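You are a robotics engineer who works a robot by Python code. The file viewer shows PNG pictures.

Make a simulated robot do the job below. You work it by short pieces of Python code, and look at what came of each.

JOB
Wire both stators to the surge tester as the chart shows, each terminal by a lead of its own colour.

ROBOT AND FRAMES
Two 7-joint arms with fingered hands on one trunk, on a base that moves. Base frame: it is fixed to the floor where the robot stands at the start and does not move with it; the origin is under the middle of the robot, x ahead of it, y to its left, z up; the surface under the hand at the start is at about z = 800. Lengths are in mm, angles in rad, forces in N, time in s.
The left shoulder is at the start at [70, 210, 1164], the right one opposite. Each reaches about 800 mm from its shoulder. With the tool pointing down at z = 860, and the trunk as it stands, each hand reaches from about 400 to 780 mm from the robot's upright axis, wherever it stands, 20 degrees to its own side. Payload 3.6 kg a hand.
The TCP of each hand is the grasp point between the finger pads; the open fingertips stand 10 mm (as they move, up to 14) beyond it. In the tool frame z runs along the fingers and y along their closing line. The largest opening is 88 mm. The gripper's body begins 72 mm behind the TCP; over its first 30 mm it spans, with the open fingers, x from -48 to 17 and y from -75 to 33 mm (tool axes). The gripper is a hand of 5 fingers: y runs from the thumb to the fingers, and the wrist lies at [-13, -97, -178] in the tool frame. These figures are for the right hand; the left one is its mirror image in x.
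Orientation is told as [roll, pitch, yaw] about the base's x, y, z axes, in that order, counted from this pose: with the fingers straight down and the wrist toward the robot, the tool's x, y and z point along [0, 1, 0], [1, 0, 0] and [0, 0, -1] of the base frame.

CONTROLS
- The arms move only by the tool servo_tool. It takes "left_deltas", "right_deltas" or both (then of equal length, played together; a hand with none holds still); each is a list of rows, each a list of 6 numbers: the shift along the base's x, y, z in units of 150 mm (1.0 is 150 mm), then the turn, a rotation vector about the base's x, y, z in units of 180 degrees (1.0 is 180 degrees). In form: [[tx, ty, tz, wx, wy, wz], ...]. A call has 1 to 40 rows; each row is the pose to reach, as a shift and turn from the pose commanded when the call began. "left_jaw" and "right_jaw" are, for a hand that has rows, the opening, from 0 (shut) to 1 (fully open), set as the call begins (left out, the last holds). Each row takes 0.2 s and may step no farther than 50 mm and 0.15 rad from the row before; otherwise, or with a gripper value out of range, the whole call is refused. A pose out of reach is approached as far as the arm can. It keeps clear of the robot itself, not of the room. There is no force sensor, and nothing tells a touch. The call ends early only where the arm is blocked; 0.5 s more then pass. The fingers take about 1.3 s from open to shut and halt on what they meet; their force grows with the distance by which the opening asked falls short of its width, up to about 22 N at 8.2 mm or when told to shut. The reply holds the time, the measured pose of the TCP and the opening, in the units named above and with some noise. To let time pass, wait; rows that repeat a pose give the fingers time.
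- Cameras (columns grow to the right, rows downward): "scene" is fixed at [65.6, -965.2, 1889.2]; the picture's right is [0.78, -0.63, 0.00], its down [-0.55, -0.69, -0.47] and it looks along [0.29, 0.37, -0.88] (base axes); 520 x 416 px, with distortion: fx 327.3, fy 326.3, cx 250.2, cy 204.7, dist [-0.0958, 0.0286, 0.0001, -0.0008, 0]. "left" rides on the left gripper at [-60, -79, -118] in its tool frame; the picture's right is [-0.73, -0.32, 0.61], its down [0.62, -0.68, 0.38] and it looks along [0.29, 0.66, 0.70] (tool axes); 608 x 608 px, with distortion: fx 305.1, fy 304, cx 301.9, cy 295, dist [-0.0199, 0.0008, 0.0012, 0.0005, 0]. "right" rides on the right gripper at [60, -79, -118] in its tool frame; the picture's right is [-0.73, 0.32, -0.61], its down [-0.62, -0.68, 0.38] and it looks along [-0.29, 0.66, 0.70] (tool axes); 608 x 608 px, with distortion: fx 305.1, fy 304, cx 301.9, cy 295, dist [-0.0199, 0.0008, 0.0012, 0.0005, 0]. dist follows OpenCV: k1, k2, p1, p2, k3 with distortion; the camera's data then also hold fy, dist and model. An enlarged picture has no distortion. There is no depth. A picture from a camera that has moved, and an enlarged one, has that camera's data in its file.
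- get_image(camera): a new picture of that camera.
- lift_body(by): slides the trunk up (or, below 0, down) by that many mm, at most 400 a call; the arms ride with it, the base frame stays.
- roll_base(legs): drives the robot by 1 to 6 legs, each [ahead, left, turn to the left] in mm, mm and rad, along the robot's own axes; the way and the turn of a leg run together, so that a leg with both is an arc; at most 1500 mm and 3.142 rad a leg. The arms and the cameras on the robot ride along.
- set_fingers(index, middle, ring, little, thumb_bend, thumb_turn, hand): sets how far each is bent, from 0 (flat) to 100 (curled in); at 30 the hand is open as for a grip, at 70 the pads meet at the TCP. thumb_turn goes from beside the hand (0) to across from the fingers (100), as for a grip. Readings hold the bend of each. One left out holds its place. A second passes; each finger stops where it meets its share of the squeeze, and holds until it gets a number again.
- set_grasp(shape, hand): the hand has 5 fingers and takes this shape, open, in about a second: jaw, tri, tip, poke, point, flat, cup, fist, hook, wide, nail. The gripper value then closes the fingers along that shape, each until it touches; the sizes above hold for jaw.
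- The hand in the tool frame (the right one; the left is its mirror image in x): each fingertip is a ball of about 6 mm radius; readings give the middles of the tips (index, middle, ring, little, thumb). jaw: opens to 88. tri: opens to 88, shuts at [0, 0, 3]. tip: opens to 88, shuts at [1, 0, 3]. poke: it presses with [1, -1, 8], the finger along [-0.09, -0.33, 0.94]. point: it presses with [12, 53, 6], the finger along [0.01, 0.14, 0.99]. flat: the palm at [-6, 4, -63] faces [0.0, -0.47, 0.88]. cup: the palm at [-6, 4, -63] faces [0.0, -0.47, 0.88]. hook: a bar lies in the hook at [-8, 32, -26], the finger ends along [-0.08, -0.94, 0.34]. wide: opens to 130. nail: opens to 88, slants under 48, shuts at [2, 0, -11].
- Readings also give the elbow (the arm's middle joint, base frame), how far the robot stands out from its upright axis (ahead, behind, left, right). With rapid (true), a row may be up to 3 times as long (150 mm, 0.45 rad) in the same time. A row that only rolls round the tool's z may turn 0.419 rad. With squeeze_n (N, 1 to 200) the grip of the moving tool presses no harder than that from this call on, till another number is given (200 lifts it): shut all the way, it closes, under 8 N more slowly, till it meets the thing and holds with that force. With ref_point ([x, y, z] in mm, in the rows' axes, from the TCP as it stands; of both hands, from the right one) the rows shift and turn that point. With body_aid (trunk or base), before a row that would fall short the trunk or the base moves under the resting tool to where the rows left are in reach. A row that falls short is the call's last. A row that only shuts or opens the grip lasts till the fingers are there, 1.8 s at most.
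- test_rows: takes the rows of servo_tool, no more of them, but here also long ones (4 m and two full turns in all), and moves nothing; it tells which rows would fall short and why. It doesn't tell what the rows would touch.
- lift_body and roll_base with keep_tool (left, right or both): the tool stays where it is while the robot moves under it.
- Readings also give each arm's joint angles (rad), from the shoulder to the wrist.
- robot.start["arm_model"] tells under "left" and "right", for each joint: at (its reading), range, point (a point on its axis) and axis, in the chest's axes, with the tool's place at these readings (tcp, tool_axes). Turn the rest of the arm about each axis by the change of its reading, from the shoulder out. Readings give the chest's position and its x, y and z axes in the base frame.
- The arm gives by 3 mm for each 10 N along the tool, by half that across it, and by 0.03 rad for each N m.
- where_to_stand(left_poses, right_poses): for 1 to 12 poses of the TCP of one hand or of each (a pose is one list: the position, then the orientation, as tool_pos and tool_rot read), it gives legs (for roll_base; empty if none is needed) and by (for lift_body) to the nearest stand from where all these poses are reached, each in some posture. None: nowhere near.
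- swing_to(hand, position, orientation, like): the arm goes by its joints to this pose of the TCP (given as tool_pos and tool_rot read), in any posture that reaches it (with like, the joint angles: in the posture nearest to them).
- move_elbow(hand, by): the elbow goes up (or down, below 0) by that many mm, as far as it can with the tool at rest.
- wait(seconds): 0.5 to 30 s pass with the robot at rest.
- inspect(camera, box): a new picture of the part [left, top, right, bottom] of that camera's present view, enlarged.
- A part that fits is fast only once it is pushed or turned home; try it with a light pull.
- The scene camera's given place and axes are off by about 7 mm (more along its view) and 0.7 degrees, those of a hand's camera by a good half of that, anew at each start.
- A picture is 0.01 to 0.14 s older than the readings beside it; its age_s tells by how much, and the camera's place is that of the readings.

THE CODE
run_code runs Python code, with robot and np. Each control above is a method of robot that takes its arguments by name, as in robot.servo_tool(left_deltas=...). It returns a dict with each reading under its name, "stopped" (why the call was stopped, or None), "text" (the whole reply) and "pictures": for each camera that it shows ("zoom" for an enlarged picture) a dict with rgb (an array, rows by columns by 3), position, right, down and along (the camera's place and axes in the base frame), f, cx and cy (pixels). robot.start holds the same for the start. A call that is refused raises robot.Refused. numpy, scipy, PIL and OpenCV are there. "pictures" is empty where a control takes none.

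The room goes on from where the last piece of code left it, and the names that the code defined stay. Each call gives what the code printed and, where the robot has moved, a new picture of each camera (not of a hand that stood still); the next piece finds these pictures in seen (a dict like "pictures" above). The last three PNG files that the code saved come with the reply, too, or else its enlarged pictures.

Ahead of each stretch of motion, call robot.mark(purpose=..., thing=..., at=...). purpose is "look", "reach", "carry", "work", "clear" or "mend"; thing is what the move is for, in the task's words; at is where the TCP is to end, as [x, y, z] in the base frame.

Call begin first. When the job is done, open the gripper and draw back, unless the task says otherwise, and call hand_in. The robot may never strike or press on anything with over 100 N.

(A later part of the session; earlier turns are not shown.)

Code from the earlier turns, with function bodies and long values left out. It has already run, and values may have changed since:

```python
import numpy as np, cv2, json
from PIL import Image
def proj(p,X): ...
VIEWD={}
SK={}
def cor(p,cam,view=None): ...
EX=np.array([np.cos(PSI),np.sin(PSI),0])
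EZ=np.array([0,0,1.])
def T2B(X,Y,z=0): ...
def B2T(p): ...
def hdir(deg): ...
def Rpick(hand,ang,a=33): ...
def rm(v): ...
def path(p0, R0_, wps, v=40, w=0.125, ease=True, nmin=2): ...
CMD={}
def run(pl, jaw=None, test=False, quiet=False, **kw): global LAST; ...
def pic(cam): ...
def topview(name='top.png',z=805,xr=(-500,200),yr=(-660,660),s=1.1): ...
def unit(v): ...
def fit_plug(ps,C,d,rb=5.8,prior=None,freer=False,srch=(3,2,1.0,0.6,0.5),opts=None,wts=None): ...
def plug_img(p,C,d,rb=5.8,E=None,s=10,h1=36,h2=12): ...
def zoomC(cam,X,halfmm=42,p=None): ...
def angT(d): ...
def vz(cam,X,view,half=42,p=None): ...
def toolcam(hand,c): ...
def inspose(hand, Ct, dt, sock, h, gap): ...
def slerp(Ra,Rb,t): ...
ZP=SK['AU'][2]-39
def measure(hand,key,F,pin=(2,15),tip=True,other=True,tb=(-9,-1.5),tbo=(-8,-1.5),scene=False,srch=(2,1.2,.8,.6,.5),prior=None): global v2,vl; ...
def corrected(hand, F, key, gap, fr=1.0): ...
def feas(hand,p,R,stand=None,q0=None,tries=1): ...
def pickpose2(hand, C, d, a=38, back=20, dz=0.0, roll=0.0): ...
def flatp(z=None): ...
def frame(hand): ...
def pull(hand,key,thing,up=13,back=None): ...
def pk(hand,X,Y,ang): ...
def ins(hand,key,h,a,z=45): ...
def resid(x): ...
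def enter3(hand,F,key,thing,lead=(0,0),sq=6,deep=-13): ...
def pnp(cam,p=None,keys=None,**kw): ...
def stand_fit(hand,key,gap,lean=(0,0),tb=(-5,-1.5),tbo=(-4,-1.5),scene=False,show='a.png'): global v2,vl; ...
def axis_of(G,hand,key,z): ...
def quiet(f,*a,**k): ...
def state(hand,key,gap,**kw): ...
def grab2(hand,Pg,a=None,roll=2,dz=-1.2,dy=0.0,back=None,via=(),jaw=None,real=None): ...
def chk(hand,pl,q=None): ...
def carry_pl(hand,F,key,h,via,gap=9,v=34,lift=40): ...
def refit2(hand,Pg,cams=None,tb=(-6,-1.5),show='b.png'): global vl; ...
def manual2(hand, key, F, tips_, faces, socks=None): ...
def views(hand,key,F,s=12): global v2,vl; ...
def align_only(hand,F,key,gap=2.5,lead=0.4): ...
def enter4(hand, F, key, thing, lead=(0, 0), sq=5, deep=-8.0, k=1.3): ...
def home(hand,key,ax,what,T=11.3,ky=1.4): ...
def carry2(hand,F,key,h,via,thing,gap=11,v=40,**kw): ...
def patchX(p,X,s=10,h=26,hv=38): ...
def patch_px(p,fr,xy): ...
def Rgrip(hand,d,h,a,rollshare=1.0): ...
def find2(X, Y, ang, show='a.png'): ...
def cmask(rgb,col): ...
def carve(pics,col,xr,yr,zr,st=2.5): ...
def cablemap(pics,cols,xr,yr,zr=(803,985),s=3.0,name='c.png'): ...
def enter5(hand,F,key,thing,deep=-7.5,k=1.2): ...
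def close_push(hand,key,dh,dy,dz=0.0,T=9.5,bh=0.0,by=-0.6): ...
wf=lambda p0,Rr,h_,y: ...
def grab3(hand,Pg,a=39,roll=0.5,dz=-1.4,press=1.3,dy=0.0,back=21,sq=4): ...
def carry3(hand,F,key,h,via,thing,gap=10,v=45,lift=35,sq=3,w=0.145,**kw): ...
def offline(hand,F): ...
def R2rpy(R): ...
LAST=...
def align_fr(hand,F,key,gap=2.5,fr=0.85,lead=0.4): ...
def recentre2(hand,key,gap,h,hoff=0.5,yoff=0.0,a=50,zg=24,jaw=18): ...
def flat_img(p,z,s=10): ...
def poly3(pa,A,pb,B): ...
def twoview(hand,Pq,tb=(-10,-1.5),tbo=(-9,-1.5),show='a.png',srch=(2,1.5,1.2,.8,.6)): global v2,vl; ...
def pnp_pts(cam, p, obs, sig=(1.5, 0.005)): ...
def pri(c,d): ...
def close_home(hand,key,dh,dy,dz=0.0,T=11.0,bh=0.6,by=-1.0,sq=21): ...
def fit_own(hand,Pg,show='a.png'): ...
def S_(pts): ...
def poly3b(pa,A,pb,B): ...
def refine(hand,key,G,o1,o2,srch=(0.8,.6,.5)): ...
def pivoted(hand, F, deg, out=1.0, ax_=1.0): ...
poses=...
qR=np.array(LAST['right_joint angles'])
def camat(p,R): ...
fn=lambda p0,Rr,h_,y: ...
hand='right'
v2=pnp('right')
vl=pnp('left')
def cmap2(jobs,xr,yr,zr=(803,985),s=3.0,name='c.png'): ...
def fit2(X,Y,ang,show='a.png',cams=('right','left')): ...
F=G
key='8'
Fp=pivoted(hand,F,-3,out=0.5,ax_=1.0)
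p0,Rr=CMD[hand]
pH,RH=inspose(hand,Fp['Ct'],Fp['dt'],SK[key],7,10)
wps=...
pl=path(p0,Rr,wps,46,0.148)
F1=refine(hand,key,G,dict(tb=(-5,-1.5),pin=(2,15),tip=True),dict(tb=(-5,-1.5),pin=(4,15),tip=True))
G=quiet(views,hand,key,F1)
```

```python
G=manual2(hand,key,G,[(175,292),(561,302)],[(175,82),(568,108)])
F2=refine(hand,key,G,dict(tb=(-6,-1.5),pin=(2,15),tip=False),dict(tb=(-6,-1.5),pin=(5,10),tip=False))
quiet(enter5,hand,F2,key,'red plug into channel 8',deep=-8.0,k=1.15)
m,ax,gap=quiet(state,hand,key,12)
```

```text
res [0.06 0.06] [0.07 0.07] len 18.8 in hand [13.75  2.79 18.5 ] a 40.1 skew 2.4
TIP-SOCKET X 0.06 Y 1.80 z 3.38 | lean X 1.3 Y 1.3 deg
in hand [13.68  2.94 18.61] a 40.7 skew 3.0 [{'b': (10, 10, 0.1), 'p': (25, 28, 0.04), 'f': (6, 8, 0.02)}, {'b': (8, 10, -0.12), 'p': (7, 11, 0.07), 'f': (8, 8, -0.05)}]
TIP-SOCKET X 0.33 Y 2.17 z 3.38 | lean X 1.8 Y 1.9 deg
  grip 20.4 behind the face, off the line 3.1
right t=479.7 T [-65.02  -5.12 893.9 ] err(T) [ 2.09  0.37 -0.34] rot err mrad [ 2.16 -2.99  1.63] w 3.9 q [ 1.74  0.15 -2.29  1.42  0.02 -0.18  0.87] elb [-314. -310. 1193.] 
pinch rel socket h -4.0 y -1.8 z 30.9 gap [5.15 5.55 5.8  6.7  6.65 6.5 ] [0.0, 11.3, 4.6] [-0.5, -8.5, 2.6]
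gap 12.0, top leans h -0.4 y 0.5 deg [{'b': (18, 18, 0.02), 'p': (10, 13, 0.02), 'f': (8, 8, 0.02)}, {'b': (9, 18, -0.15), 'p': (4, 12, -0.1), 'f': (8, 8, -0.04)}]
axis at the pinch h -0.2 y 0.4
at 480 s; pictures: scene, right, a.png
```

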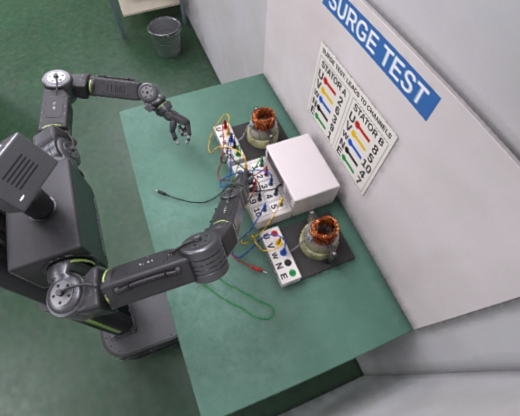

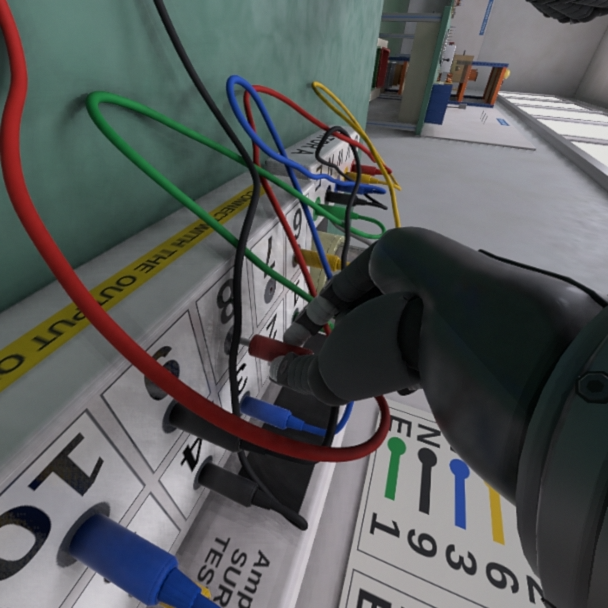

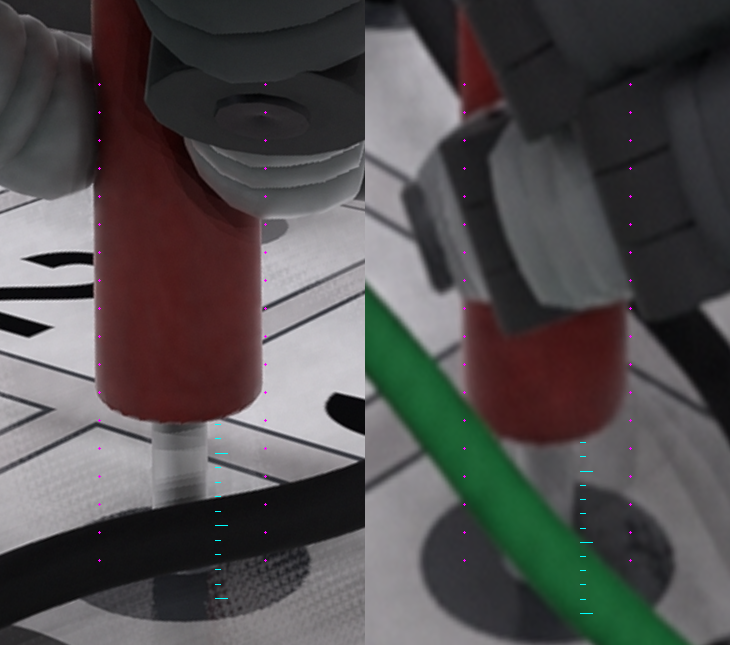

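```python
quiet(recentre2,hand,key,12.0,-1,hoff=0.3,yoff=0.0,a=46,zg=24.5,jaw=17)
m,ax,gap=quiet(state,hand,key,12.0)
```

```text
right t=481.7 T [-61.02  -3.83 898.9 ] err(T) [ 1.79 -0.76 -1.11] rot err mrad [ 2.17 -5.54  0.88] w 19.2 q [ 1.8   0.08 -2.36  1.41  0.19 -0.22  0.96] elb [-317. -291. 1209.] 
pinch rel socket h 0.4 y 0.4 z 36.1 gap [6.35 6.85 7.2  7.25 6.9  6.45] [-0.1, 14.3, 2.9] [-0.9, -15.0, 1.6]
gap 12.0, top leans h -1.1 y -2.6 deg [{'b': (27, 28, 0.01), 'p': (9, 14, 0.01), 'f': (8, 8, 0.0)}, {'b': (23, 28, -0.06), 'p': (5, 12, -0.08), 'f': (8, 8, -0.0)}]
axis at the pinch h -0.7 y -1.8
at 482 s; pictures: scene, right, a.png
```

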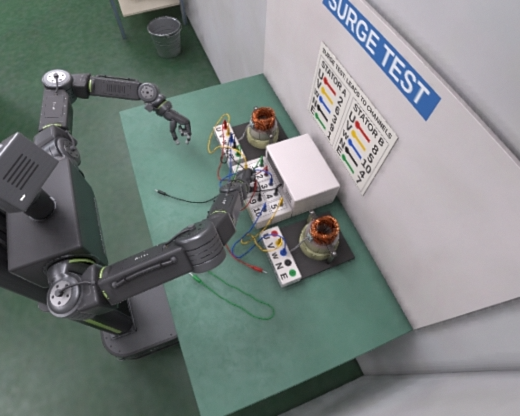

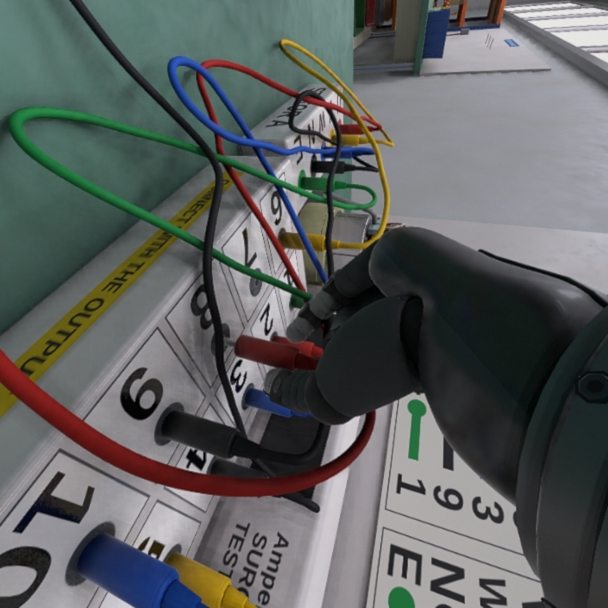

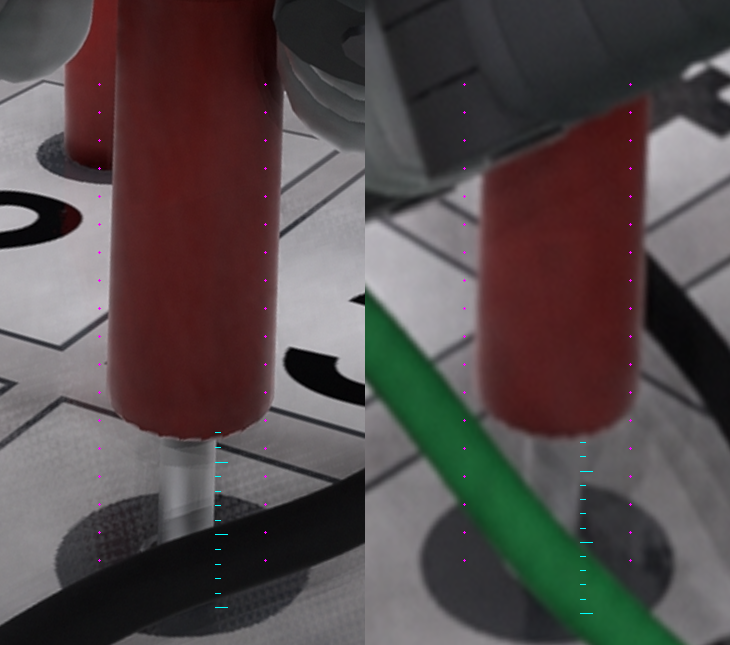

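```python
m,ax,gap=close_push(hand,key,-0.1,-0.3,0.0,T=11.0,bh=0.3,by=-0.5)
```

```text
right t=484.2 T [-60.    -3.08 890.9 ] err(T) [2.62 0.8  1.89] rot err mrad [ 3.41 -8.08 -0.13] w 5.4 q [ 1.77  0.09 -2.34  1.39  0.17 -0.22  0.95] elb [-319. -294. 1200.] 
pinch rel socket h 1.7 y -0.7 z 27.6 gap [4.95 3.7  4.95 1.1  1.05 0.95] [0.8, 9.0, 3.4] [-0.9, -8.9, 2.1]
gap 4.9, top leans h -0.6 y -0.5 deg [{'b': (24, 24, 0.01), 'f': (4, 8, -0.37)}, {'b': (10, 22, -0.26), 'f': (4, 8, 0.46)}]
axis at the pinch h -0.3 y -0.3
at 484 s; pictures: scene, right, a.png
```

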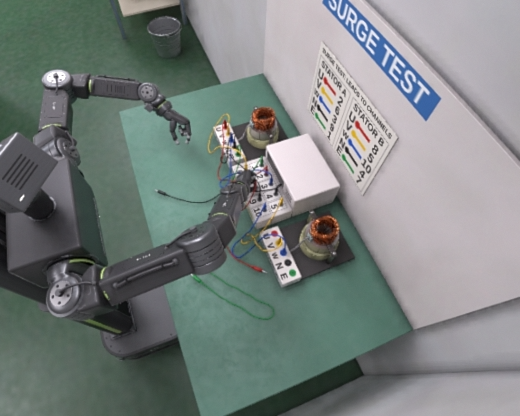

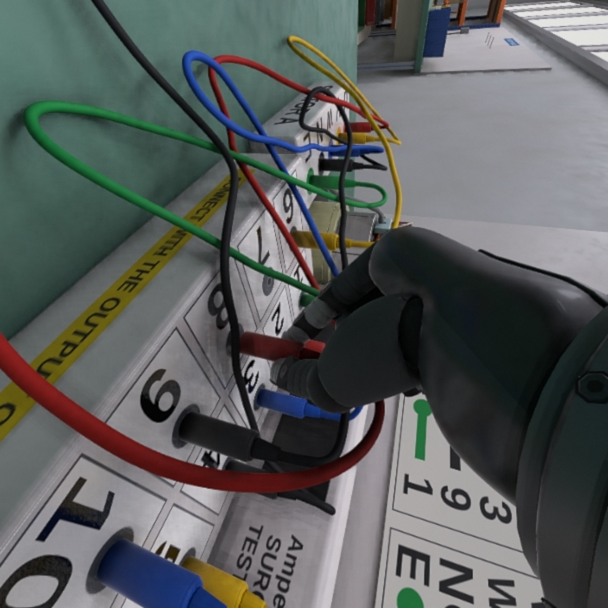

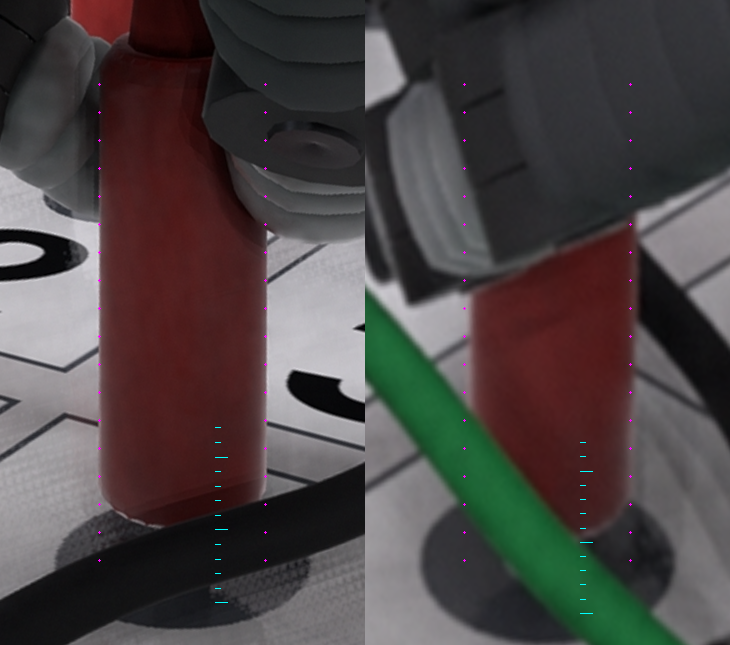

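```python
p0,Rr=CMD[hand]; h_,y=frame(hand)
quiet(run,{hand:[(p0+f*(-10.5*EZ-0.5*y)-g*h_,Rr) for f,g in ((0.34,0.7),(0.69,1.0),(1.0,1.2))]},squeeze_n=21)
m,ax,gap=quiet(state,hand,key,1)
```

```text
right t=485.2 T [-62.67  -3.62 881.4 ] err(T) [1.17 0.73 2.89] rot err mrad [  5.57 -14.11  -1.15] w 5.3 q [ 1.74  0.1  -2.33  1.38  0.15 -0.24  0.95] elb [-311. -293. 1193.] 
pinch rel socket h 0.3 y -0.8 z 20.5 gap [ 4.1  -0.3  -0.1   6.5   6.45  6.4 ] [0.8, 9.0, 3.4] [-3.1, -8.0, 1.2]
gap 0.2, top leans h -1.7 y 0.9 deg [{'b': (14, 16, 0.02), 'f': (5, 8, 0.09)}, {'b': (11, 16, -0.15), 'f': (4, 6, -0.12)}]
axis at the pinch h -0.8 y 0.5
at 485 s; pictures: scene, right, a.png
```

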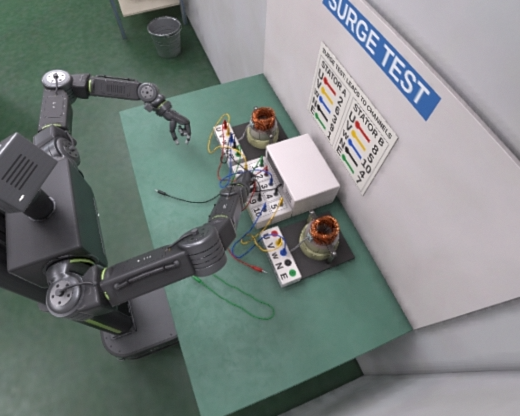

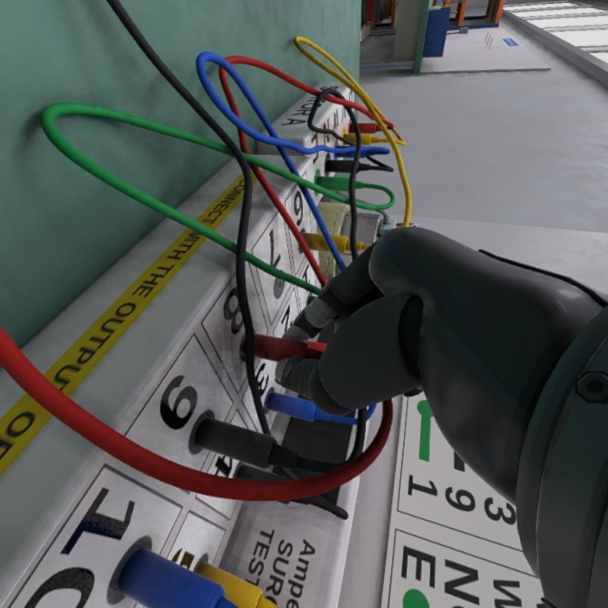

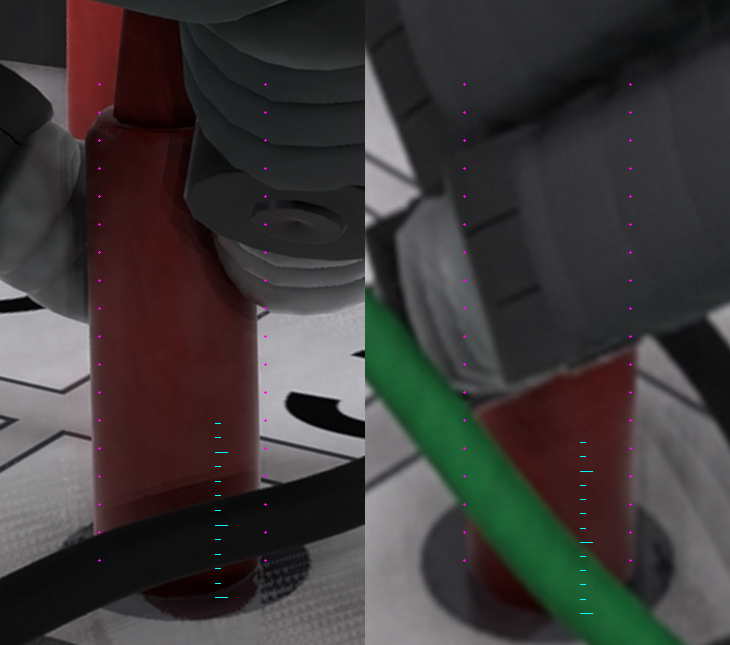

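```python
h_,y=frame(hand)
m=quiet(pull,hand,key,'red plug in channel 8',up=9,back=0.5*y+0.6*h_)
topview(z=ZP,xr=(-490,0),yr=(-560,100),s=1.6)
Image.fromarray(vz('left',T2B(-200,-260,820),vl,160)['rgb']).save('a.png')
```

```text
right t=486.4 T [-60.54  -2.73 885.2 ] err(T) [ 2.69  1.14 -2.31] rot err mrad [ 3.11 -5.86 -2.12] w 6.1 q [ 1.76  0.09 -2.34  1.39  0.17 -0.23  0.95] elb [-314. -292. 1195.] 
pinch rel socket h 0.5 y -0.9 z 22.8 gap [ 3.7   4.15 -0.3   6.25  6.2   6.1 ] [1.4, 10.9, 4.2] [-0.6, -8.9, 1.9]
at 486 s; pictures: scene, c.png, top.png, a.png
```

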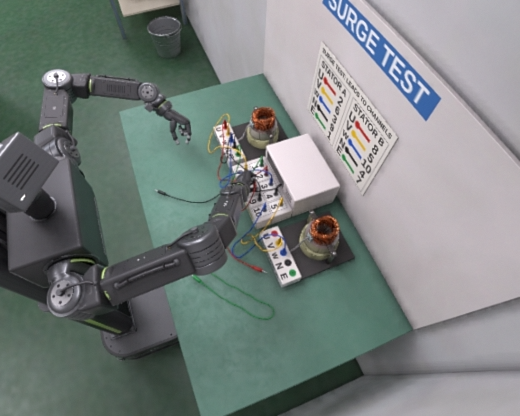

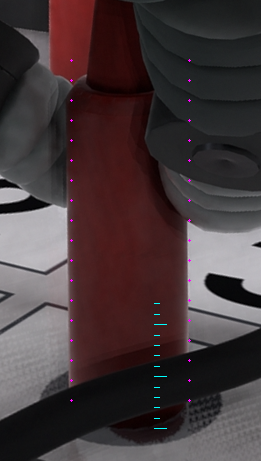

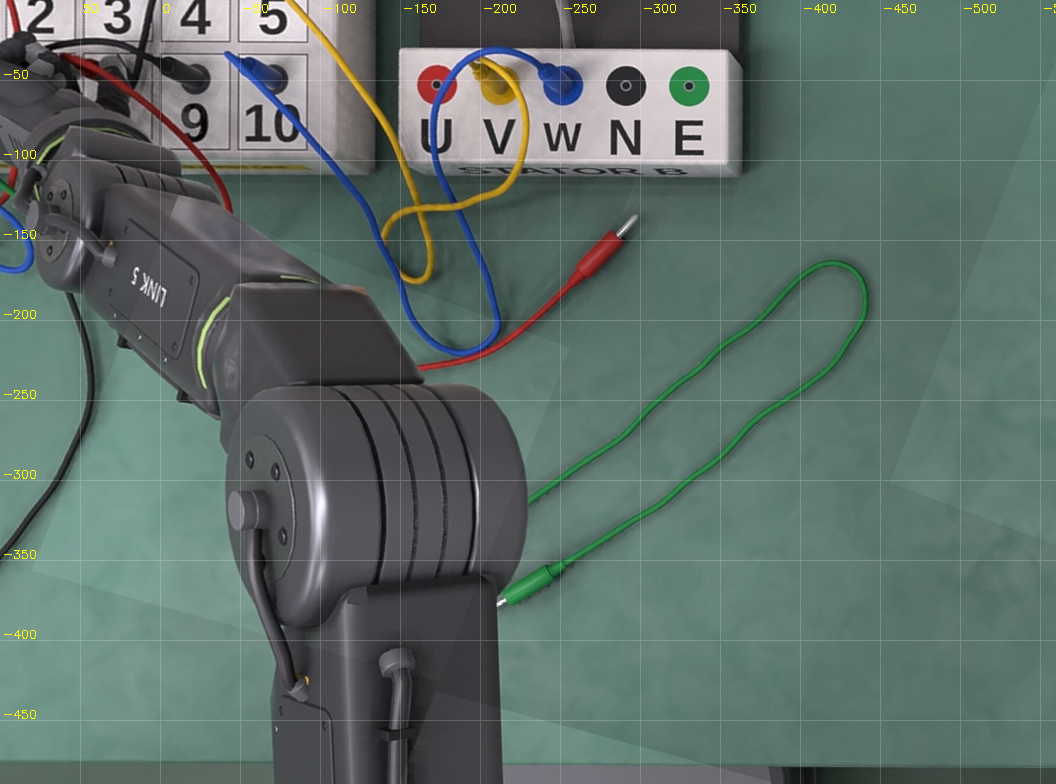

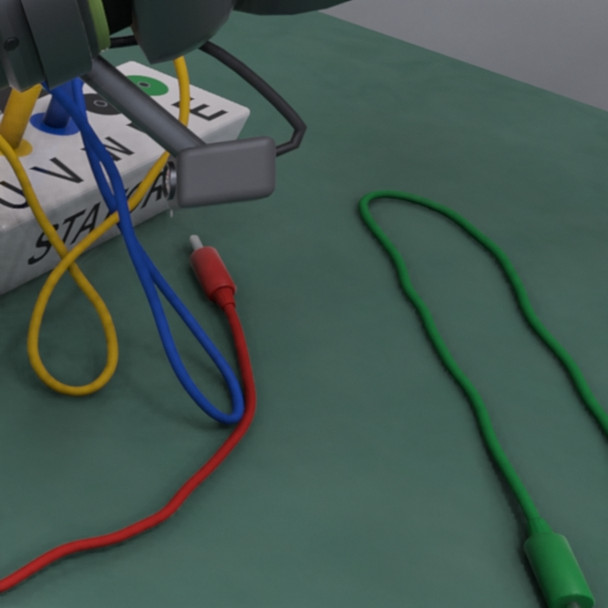

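```python
def camat2(hd,p,R):
    pc_=cor(pic(hd),hd); pt,Rt=toolcam(hd,pc_); q=dict(pc_); q['position']=p+R@(Rt.T@(pc_['position']-pt))
    for k in ('right','down','along'): q[k]=R@(Rt.T@np.array(pc_[k]))
    return q
for X,Y,z,ang,a in [(-290,-460,965,100,40),(-270,-470,965,110,40),(-290,-450,965,90,40)]:
    p,R=T2B(X,Y,z),Rpick('right',ang,a); c=camat2('right',p,R)
    print((X,Y,z,ang,a),B2T(c['position']).round(),[(k,proj(c,SK[k]).round().tolist()) for k in ['8','BU','BN','BE']],'R1',proj(c,T2B(-148,-286,ZP)).round(),'K',proj(c,T2B(-403,158,ZP)).round(),feas('right',p,R,q0=np.array([1.7,1.5,-1.9,1.9,2.2,-0.6,0]))[:3])
qL=np.array(LAST['left_joint angles']); print(qL)
for nm,(p,R) in {'R1':pk('left',-148,-286,317),'BU':ins('left','BU',-8,39),'BUb':ins('left','BU',-8,48,25),'K':pk('left',-403,158,137),'BN':ins('left','BN',-5,39),'BNb':ins('left','BN',-5,48,25)}.items():
    print(nm,feas('left',p,R,q0=np.array([1.3,0.5,-1.7,1.5,0.9,-0.9,1.2]) if nm!='K' else np.array([1.3,1.0,-1.7,2.0,2.0,-0.9,-1.0]))[:3])
```

```text
(-290, -460, 965, 100, 40) [-360. -505. 1093.] [('8', [125.0, 178.0]), ('BU', [211.0, 212.0]), ('BN', [274.0, 233.0]), ('BE', [298.0, 241.0])] R1 [232. 287.] K [-143.  295.] (array([ 1.52,  1.75, -1.74,  1.82,  2.4 , -0.85, -0.29]), np.float64(1.232023295468728e-13), np.float64(0.46629930989461243))
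(-270, -470, 965, 110, 40) [-331. -527. 1093.] [('8', [164.0, 169.0]), ('BU', [237.0, 209.0]), ('BN', [294.0, 236.0]), ('BE', [316.0, 247.0])] R1 [245. 285.] K [-72. 253.] (array([ 1.41,  1.6 , -1.63,  1.61,  2.5 , -1.03, -0.47]), np.float64(1.316173037711287e-13), np.float64(0.36500445587002295))
(-290, -450, 965, 90, 40) [-367. -482. 1093.] [('8', [72.0, 196.0]), ('BU', [175.0, 224.0]), ('BN', [246.0, 238.0]), ('BE', [271.0, 244.0])] R1 [210. 298.] K [-249.  366.] (array([ 1.5 ,  1.83, -1.73,  1.97,  2.25, -0.66, -0.04]), np.float64(3.631457105895888e-13), np.float64(0.5426217242952409))
[ 0.35  1.57 -0.54  1.95  2.25 -0.74 -0.07]
R1 (array([ 0.72, -0.33, -1.23,  1.07, -0.27, -1.41,  2.32]), np.float64(5.262543151040104), np.float64(0.0))
BU (array([ 1.47,  0.17, -1.92,  1.29,  0.69, -0.26, -0.13]), np.float64(1.5761935151884754e-13), np.float64(0.5695430187000775))
BUb (array([ 1.69, -0.02, -2.36,  1.16,  0.85,  0.01,  0.23]), np.float64(2.746498904616249e-13), np.float64(0.21048379866027167))
K (array([ 1.57,  0.66, -2.3 ,  1.69,  2.27, -1.35, -1.4 ]), np.float64(2.496529241855884e-13), np.float64(0.06170211186780872))
BN (array([ 1.27, -0.2 , -1.63,  0.87,  0.81, -0.41, -0.5 ]), np.float64(1.3409564998275219e-13), np.float64(0.20133212940355244))
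BNb (array([ 1.46, -0.34, -2.11,  0.66, -1.3 ,  0.25,  2.25]), np.float64(7.982174300712698e-11), np.float64(0.06615820098604291))
at 486 s; pictures: none, as the robot has not moved
```

```python
sd=np.array([1.45,-0.1,-1.85,0.9,0.9,-1.2,2.2])
for st in [(-690,-75,0,1158),(-690,-75,0,1240),(-690,-75,0,1300),(-690,-150,0,1158),(-690,-200,0,1158),(-690,-75,-15,1158),(-690,-130,0,1230)]:
    o=[]
    for a,sk in [(39,0),(47,0),(39,-12),(47,-12)]:
        p,R=pickpose2('left',T2B(-148,-286,ZP),hdir(317+sk),a=a,back=21,roll=2)
        r1=feas('left',p,R,stand=st,q0=sd); r2=feas('left',p+45*EZ,R,stand=st,q0=sd); o.append('a%d/%d %.2f %.2f'%(a,sk,r1[2] if r1[1]<1 else -r1[1]/100,r2[2] if r2[1]<1 else -r2[1]/100))
    r=feas('left',*ins('left','BU',-5,39),stand=st,q0=np.array([1.4,0.2,-1.9,1.3,0.7,-0.4,0])); o.append('BU %.2f(%.1f)'%(r[2],r[0][5]))
    r=feas('left',*ins('left','BU',0,47,25),stand=st,q0=np.array([1.4,0.2,-1.9,1.3,0.7,-0.4,0])); o.append('BUb %.2f(%.1f)'%(r[2],r[0][5]))
    for k in ('K','7','7b','BN','BE','G1'):
        r=feas('right',*poses[k],stand=st,q0=qR); o.append('%s %.2f(%.1f)'%(k,r[2] if r[1]<1 else -r[1]/100,r[0][5]))
    print(st,' | '.join(o))
```

```text
(-690, -75, 0, 1158) a39/0 -0.10 -0.17 | a47/0 0.07 0.05 | a39/-12 0.11 0.06 | a47/-12 0.24 0.11 | BU 0.59(-0.4) | BUb 0.54(-0.5) | K 0.53(-0.6) | 7 0.59(-0.4) | 7b 0.54(-0.4) | BN 0.96(-0.4) | BE 0.87(-0.5) | G1 0.47(-0.4)
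(-690, -75, 0, 1240) a39/0 0.00 0.06 | a47/0 0.03 0.07 | a39/-12 0.15 0.20 | a47/-12 0.17 0.22 | BU 0.52(-0.3) | BUb 0.46(-0.3) | K 0.50(-0.5) | 7 0.53(-0.3) | 7b 0.47(-0.3) | BN 0.96(-0.4) | BE 0.86(-0.5) | G1 0.71(-0.3)
(-690, -75, 0, 1300) a39/0 -1.95 -0.27 | a47/0 -1.96 -0.03 | a39/-12 -0.22 0.12 | a47/-12 0.01 0.14 | BU 0.42(-0.1) | BUb 0.33(-0.1) | K 0.20(0.2) | 7 0.44(-0.2) | 7b 0.37(-0.3) | BN 0.76(-0.5) | BE 0.65(-0.6) | G1 0.84(-0.4)
(-690, -150, 0, 1158) a39/0 -0.31 -0.21 | a47/0 0.20 0.12 | a39/-12 0.07 0.04 | a47/-12 0.23 0.09 | BU 0.81(-0.3) | BUb 0.76(-0.4) | K 0.29(-0.6) | 7 0.35(-0.4) | 7b 0.06(0.0) | BN 0.89(-0.2) | BE 0.92(-0.3) | G1 0.44(-0.4)
(-690, -200, 0, 1158) a39/0 -0.32 -0.26 | a47/0 0.23 0.14 | a39/-12 0.09 0.05 | a47/-12 0.24 0.10 | BU 0.74(-0.3) | BUb 0.81(-0.4) | K 0.11(-0.6) | 7 0.15(-0.4) | 7b 0.04(0.4) | BN 0.83(-0.3) | BE 0.85(-0.2) | G1 0.46(-0.4)
(-690, -75, -15, 1158) a39/0 -0.50 -0.42 | a47/0 0.15 0.09 | a39/-12 -0.17 -0.13 | a47/-12 0.21 0.09 | BU 0.88(-0.5) | BUb 0.84(-0.6) | K 0.27(-0.7) | 7 0.04(0.0) | 7b 0.06(0.4) | BN 0.89(-0.5) | BE 0.80(-0.6) | G1 0.66(-0.5)
(-690, -130, 0, 1230) a39/0 0.18 0.05 | a47/0 0.20 0.19 | a39/-12 0.28 0.15 | a47/-12 0.35 0.31 | BU 0.69(-0.2) | BUb 0.64(-0.3) | K 0.32(-0.5) | 7 0.35(-0.3) | 7b 0.12(0.0) | BN 1.06(-0.2) | BE 1.02(-0.3) | G1 0.36(0.0)
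at 486 s; pictures: none, as the robot has not moved
```

```python
C0=T2B(-148,-286,ZP); d0=hdir(317); ps=[zoomC('scene',C0-10*d0),vz('left',C0-10*d0,vl,45)]
G=fit_plug(ps,C0,d0,rb=5.9,prior=flatp(),opts=[{},dict(tip=False)],srch=(2,1.5,1.0,.8,.6)); print(B2T(G['C']),round(angT(G['d']),1),G['info']); Pg=(G['C'],G['d'])
Image.fromarray(np.vstack([plug_img(q,G['C'],G['d'],5.9,E,h1=45,h2=12) for q,E in zip(ps,G['E'])])).save('a.png')
def skewpose(hand,Pg,sk,a=39,back=21,roll=2,dz=0.0):
    d=rm(EZ*np.radians(sk))@Pg[1]; return pickpose2(hand,Pg[0]-back*Pg[1]+back*d,d,a=a,back=back,roll=roll,dz=dz)
pOr,ROr=T2B(-290,-460,965),Rpick('right',97,40)
p0,Rr=CMD['right']; h_,y=frame('right')
wr=[(p0-30*h_+5*EZ,Rr),(T2B(-150,-25,950),slerp(Rr,ROr,0.08)),(T2B(-230,-230,975),slerp(Rr,ROr,0.5)),(pOr,ROr)]
plR=[(p0,Rr)]+path(p0,Rr,wr,44,0.14); print(len(plR),chk('right',plR)); print(run({'right':plR},test=True))
pL0,RL0=CMD['left']
for sk in (-8,-12):
    pG,RG=skewpose('left',Pg,sk)
    wl=[(T2B(-235,0,985),slerp(RL0,RG,0.4)),(T2B(-190,-225,935),slerp(RL0,RG,0.92)),(pG+45*EZ,RG)]
    plL=path(pL0,RL0,wl,44,0.14); print(len(plL),chk('left',plL+[(pG,RG)]))
```

```text
[-147.33 -285.25  806.97] 316.2 [{'b': (56, 56, -0.08), 'p': (14, 28, -0.21), 'f': (8, 8, -0.04), 't': (0, 3, 0.34)}, {'b': (55, 56, -0.06), 'p': (15, 21, 0.05), 'f': (0, 3, 0.47)}]
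18 (array([0.61, 0.72, 0.74, 0.66, 0.54, 0.43, 0.35, 0.29, 0.26, 0.26, 0.26, 0.29, 0.33, 0.39, 0.47, 0.54, 0.49, 0.48]), array([ 1.47,  1.78, -1.7 ,  1.86,  2.38, -0.79, -0.24]))
18 rows: every row is in reach
True
15 (array([0.51, 0.38, 0.28, 0.21, 0.17, 0.17, 0.2 , 0.27, 0.18, 0.11, 0.06, 0.03, 0.02, 0.02, 0.02, 0.06]), array([ 0.84, -0.2 , -1.42,  1.2 , -0.06, -1.35,  2.36]))
15 (array([0.51, 0.39, 0.29, 0.22, 0.18, 0.18, 0.21, 0.27, 0.23, 0.16, 0.1 , 0.07, 0.06, 0.06, 0.06, 0.11]), array([ 0.87, -0.16, -1.44,  1.23, -0.01, -1.3 ,  2.33]))
at 486 s; pictures: scene, a.png
```

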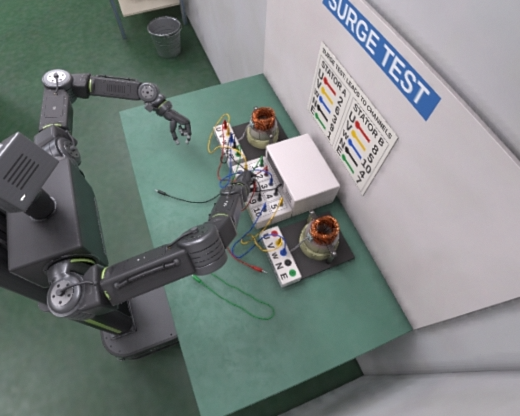

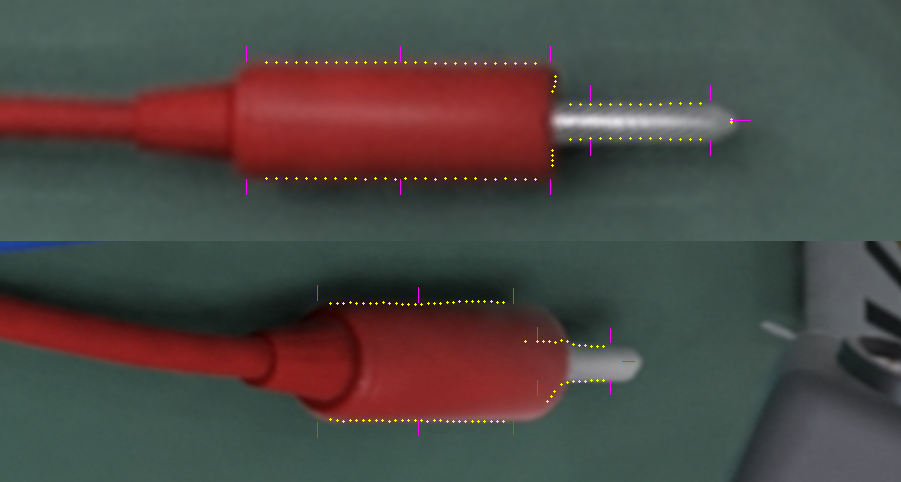

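```python
robot.mark(purpose='clear',thing='red plug in channel 8',at=pOr.round().tolist())
run({'right':plR},jaw={'right':19/88},squeeze_n=8)
hand='left'; vl=quiet(pnp,'right')
ps=[zoomC('scene',C0-10*d0),vz('right',C0-10*d0,vl,45)]
G=fit_plug(ps,*Pg,rb=5.9,prior=flatp(),srch=(2,1.5,1.0,.8,.6)); print(B2T(G['C']),round(angT(G['d']),1),G['info']); Pg=(G['C'],G['d'])
pL0,RL0=CMD['left']
for sk in (-5,-9,-13):
    pG,RG=skewpose('left',Pg,sk)
    wl=[(T2B(-235,0,985),slerp(RL0,RG,0.4)),(T2B(-190,-225,935),slerp(RL0,RG,0.9)),(pG+45*EZ,RG)]
    plL=path(pL0,RL0,wl,44,0.14); print(sk,len(plL),run({'left':plL+[(pG+20*EZ,RG),(pG-2*EZ,RG)]},test=True))
```

```text
right t=492.2 T [-289.2  -458.09  962.8 ] err(T) [ 0.8   1.91 -2.2 ] rot err mrad [ 2.02  0.63 -4.2 ] w 19.8 q [ 2.06  1.84 -2.18  1.87  2.18 -0.89 -0.11] elb [-666. -590. 1120.] 

[-147.08 -285.62  806.9 ] 316.2 [{'b': (56, 56, -0.09), 'p': (14, 28, -0.24), 'f': (3, 8, -0.3), 't': (3, 3, -0.19)}, {'b': (56, 56, 0.05), 'p': (15, 28, -0.17), 'f': (8, 8, 0.06), 't': (0, 3, 0.31)}]
17 rows: every row is in reach
-5 15 True
17 rows: every row is in reach
-9 15 True
17 rows: every row is in reach
-13 15 True
at 492 s; pictures: scene, right, 6686_zoom.png, 6688_zoom.png, 6690_zoom.png
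```

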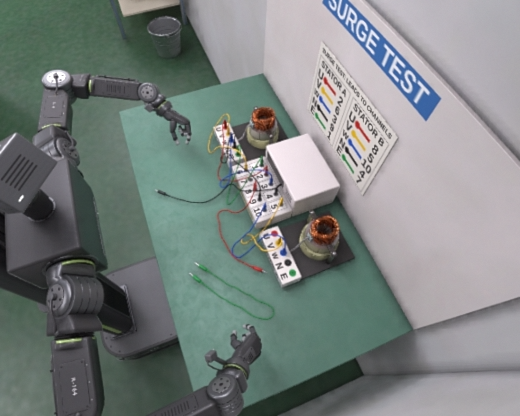

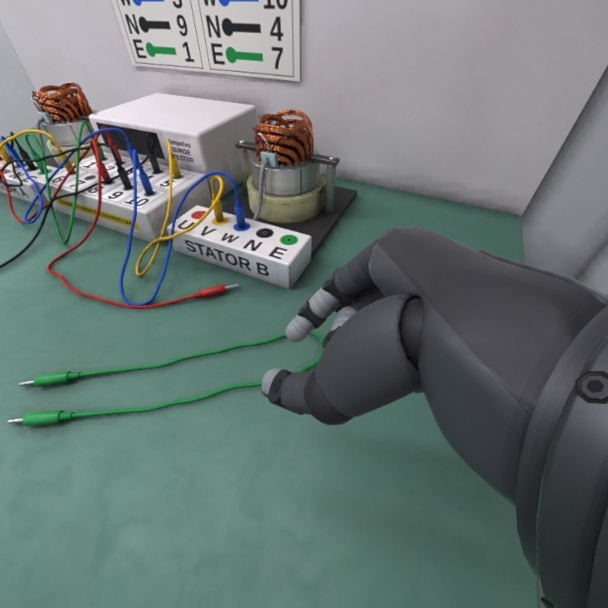

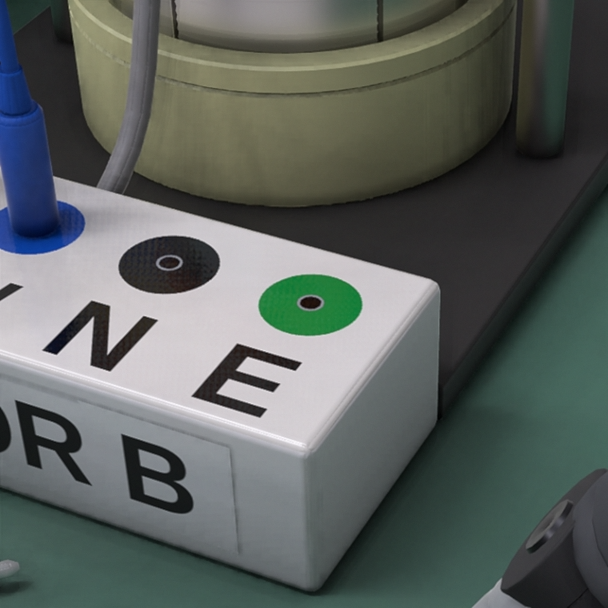

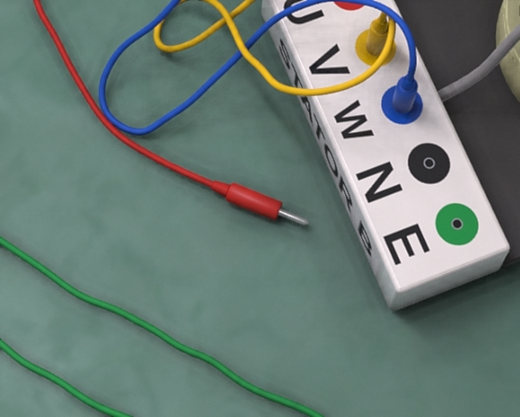

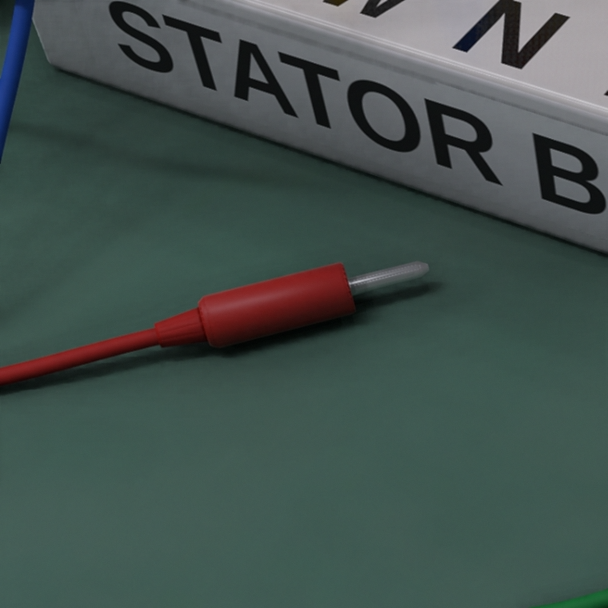

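```python
pG,RG=skewpose('left',Pg,-8)
wl=[(T2B(-235,0,985),slerp(RL0,RG,0.4)),(T2B(-190,-225,935),slerp(RL0,RG,0.9)),(pG+45*EZ,RG)]
plL=path(pL0,RL0,wl,44,0.14)
robot.mark(purpose='reach',thing='free plug of the red lead from channel 8',at=pG.round().tolist())
run({'left':plL},jaw={'left':19/88},squeeze_n=8)
Pg2=quiet(refit2,hand,Pg,cams=['right'])
```

```text
left t=496.5 T [-161.48 -271.27  852.1 ] err(T) [ 1.63 -1.88 -1.69] rot err mrad [-1.47 -0.45  3.17] w 21.2 q [ 1.26 -0.18 -1.8   1.32  0.42 -1.38  2.69] elb [-341.   51. 1062.] 
fit [-147.38 -285.98  807.38] 315.7 pitch 0.3 [{'b': (6, 6, 0.1), 'p': (28, 28, 0.02), 'f': (8, 8, -0.01)}, {'b': (56, 56, 0.06), 'p': (26, 28, -0.1), 'f': (8, 8, 0.02)}]
at 496 s; pictures: scene, left, b.png
```

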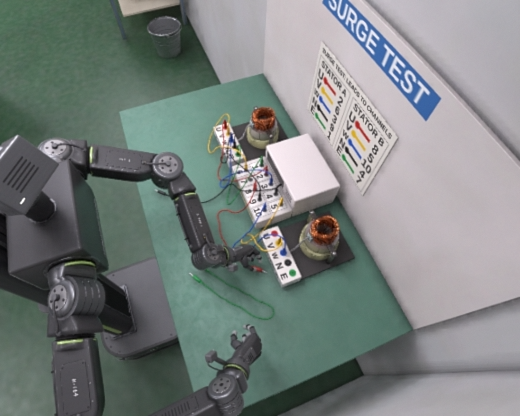

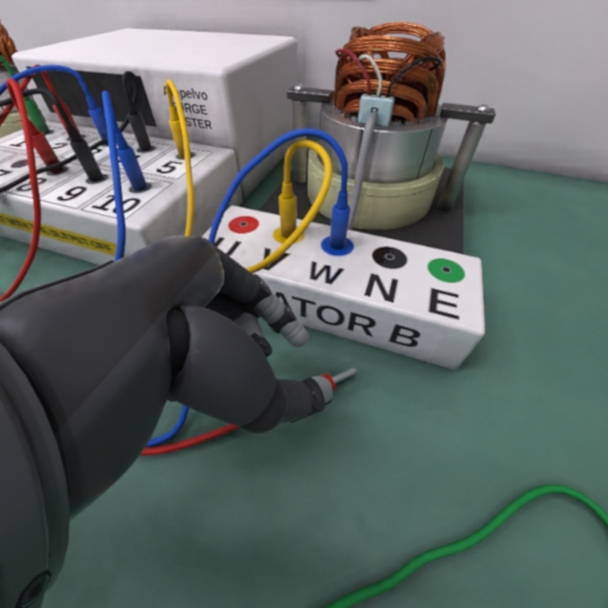

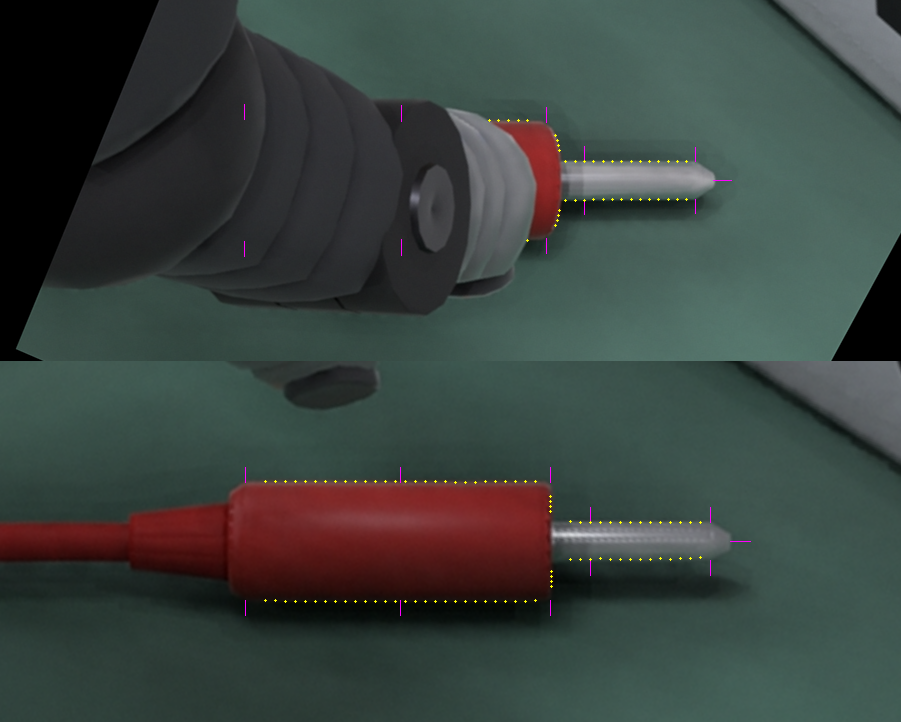

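```python
Pg2=(Pg2[0]*[1,1,0]+ZP*EZ,unit(Pg2[1]*[1,1,0]))
pG,RG=skewpose('left',Pg2,-7,back=21.5,dz=-2.0); p0,Rr=CMD[hand]
pl=path(p0,Rr,[(pG+14*EZ,RG)],v=24,w=0.12,ease=False)+[(pG+5*EZ,RG),(pG,RG)]
run({hand:pl})
G=quiet(twoview,hand,Pg2,tb=(-10,-1.5),tbo=(-8,-1.5))
for i in (0,4): print(B2T(G['pt']+G['Rt']@np.array(LAST[hand+'_fingertips'][i])))
```

```text
left t=497.9 T [-163.08 -263.07  809.  ] err(T) [0.56 6.19 2.25] rot err mrad [-1.23 -8.93  1.45] w 18.9 q [ 1.05 -0.17 -1.69  1.23  0.18 -1.35  2.59] elb [-364.   51. 1009.] 
[-146.6  -284.79  807.44] 314.5 2.4 [{'b': (17, 18, 0.12), 'p': (28, 28, 0.02), 'f': (8, 8, -0.0)}, {'b': (14, 14, 0.08), 'p': (19, 28, -0.22), 'f': (8, 8, 0.01)}]
in hand [-17.45   3.04  17.83] [-0.8   0.1   0.59] y at pinch 1.0 [-0.6, 12.5, 3.3] [-0.4, -10.6, 0.7]
  grip 22.8 behind the face, off the line 1.7
[-153.02 -261.48  807.78]
[-172.17 -274.41  810.37]
at 498 s; pictures: scene, left, a.png
```

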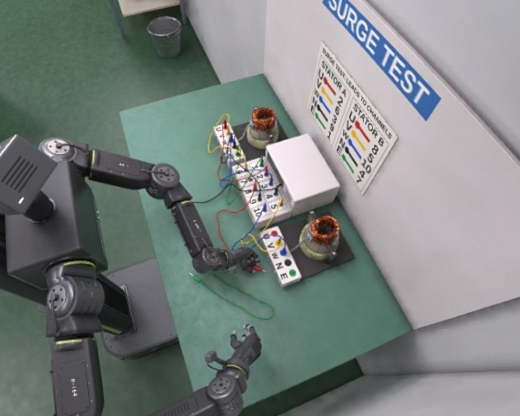

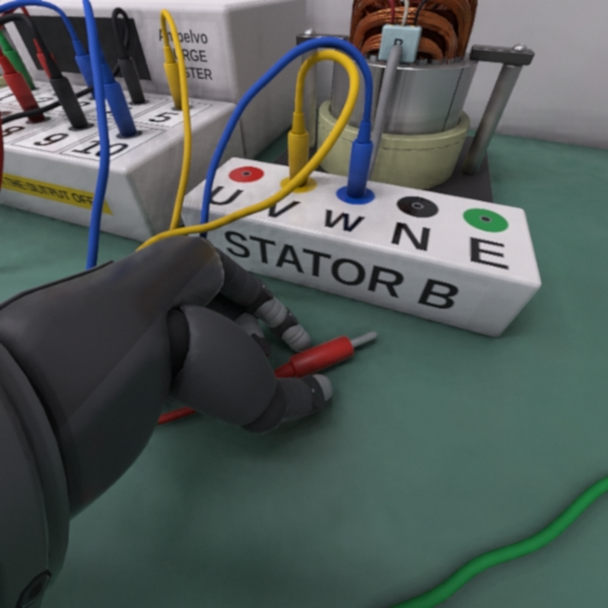

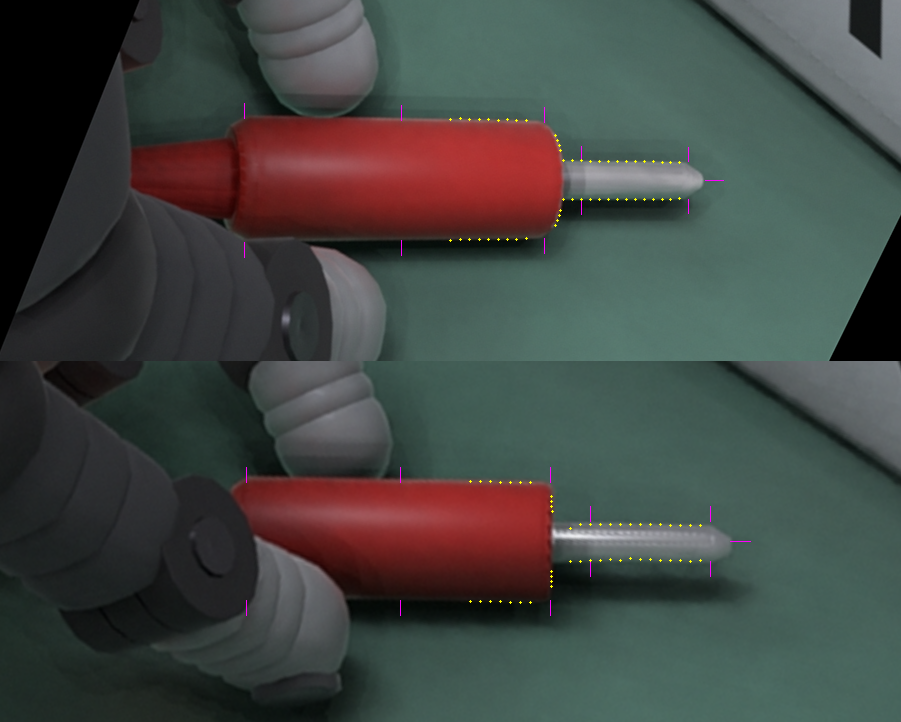

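```python
p0,Rr=CMD[hand]
run({hand:[(p0-0.4*EZ,Rr)]*2},jaw={hand:0},squeeze_n=4)
F=quiet(twoview,hand,(G['C'],G['d']),tb=(-10,-1.5),tbo=(-8,-1.5))
for i in (0,4): print(B2T(F['pt']+F['Rt']@np.array(LAST[hand+'_fingertips'][i])))
```

```text
left t=499.4 T [-162.36 -264.31  809.8 ] err(T) [1.28 4.95 3.45] rot err mrad [ -3.67 -10.93   2.54] w 0.2 q [ 1.03 -0.17 -1.67  1.23  0.16 -1.36  2.57] elb [-366.   53. 1001.] 
[-147.46 -286.46  807.36] 311.8 1.7 [{'b': (15, 18, 0.12), 'p': (28, 28, 0.02), 'f': (8, 8, 0.01)}, {'b': (14, 14, 0.1), 'p': (18, 28, -0.1), 'f': (8, 8, -0.03)}]
in hand [-17.65   0.25  18.92] [-0.79  0.06  0.61] y at pinch -0.9 [-0.9, 8.1, 4.2] [-1.7, -11.9, 2.9]
  grip 23.4 behind the face, off the line 2.1
[-155.19 -264.13  807.95]
[-170.92 -276.39  810.07]
at 499 s; pictures: scene, left, a.png
```

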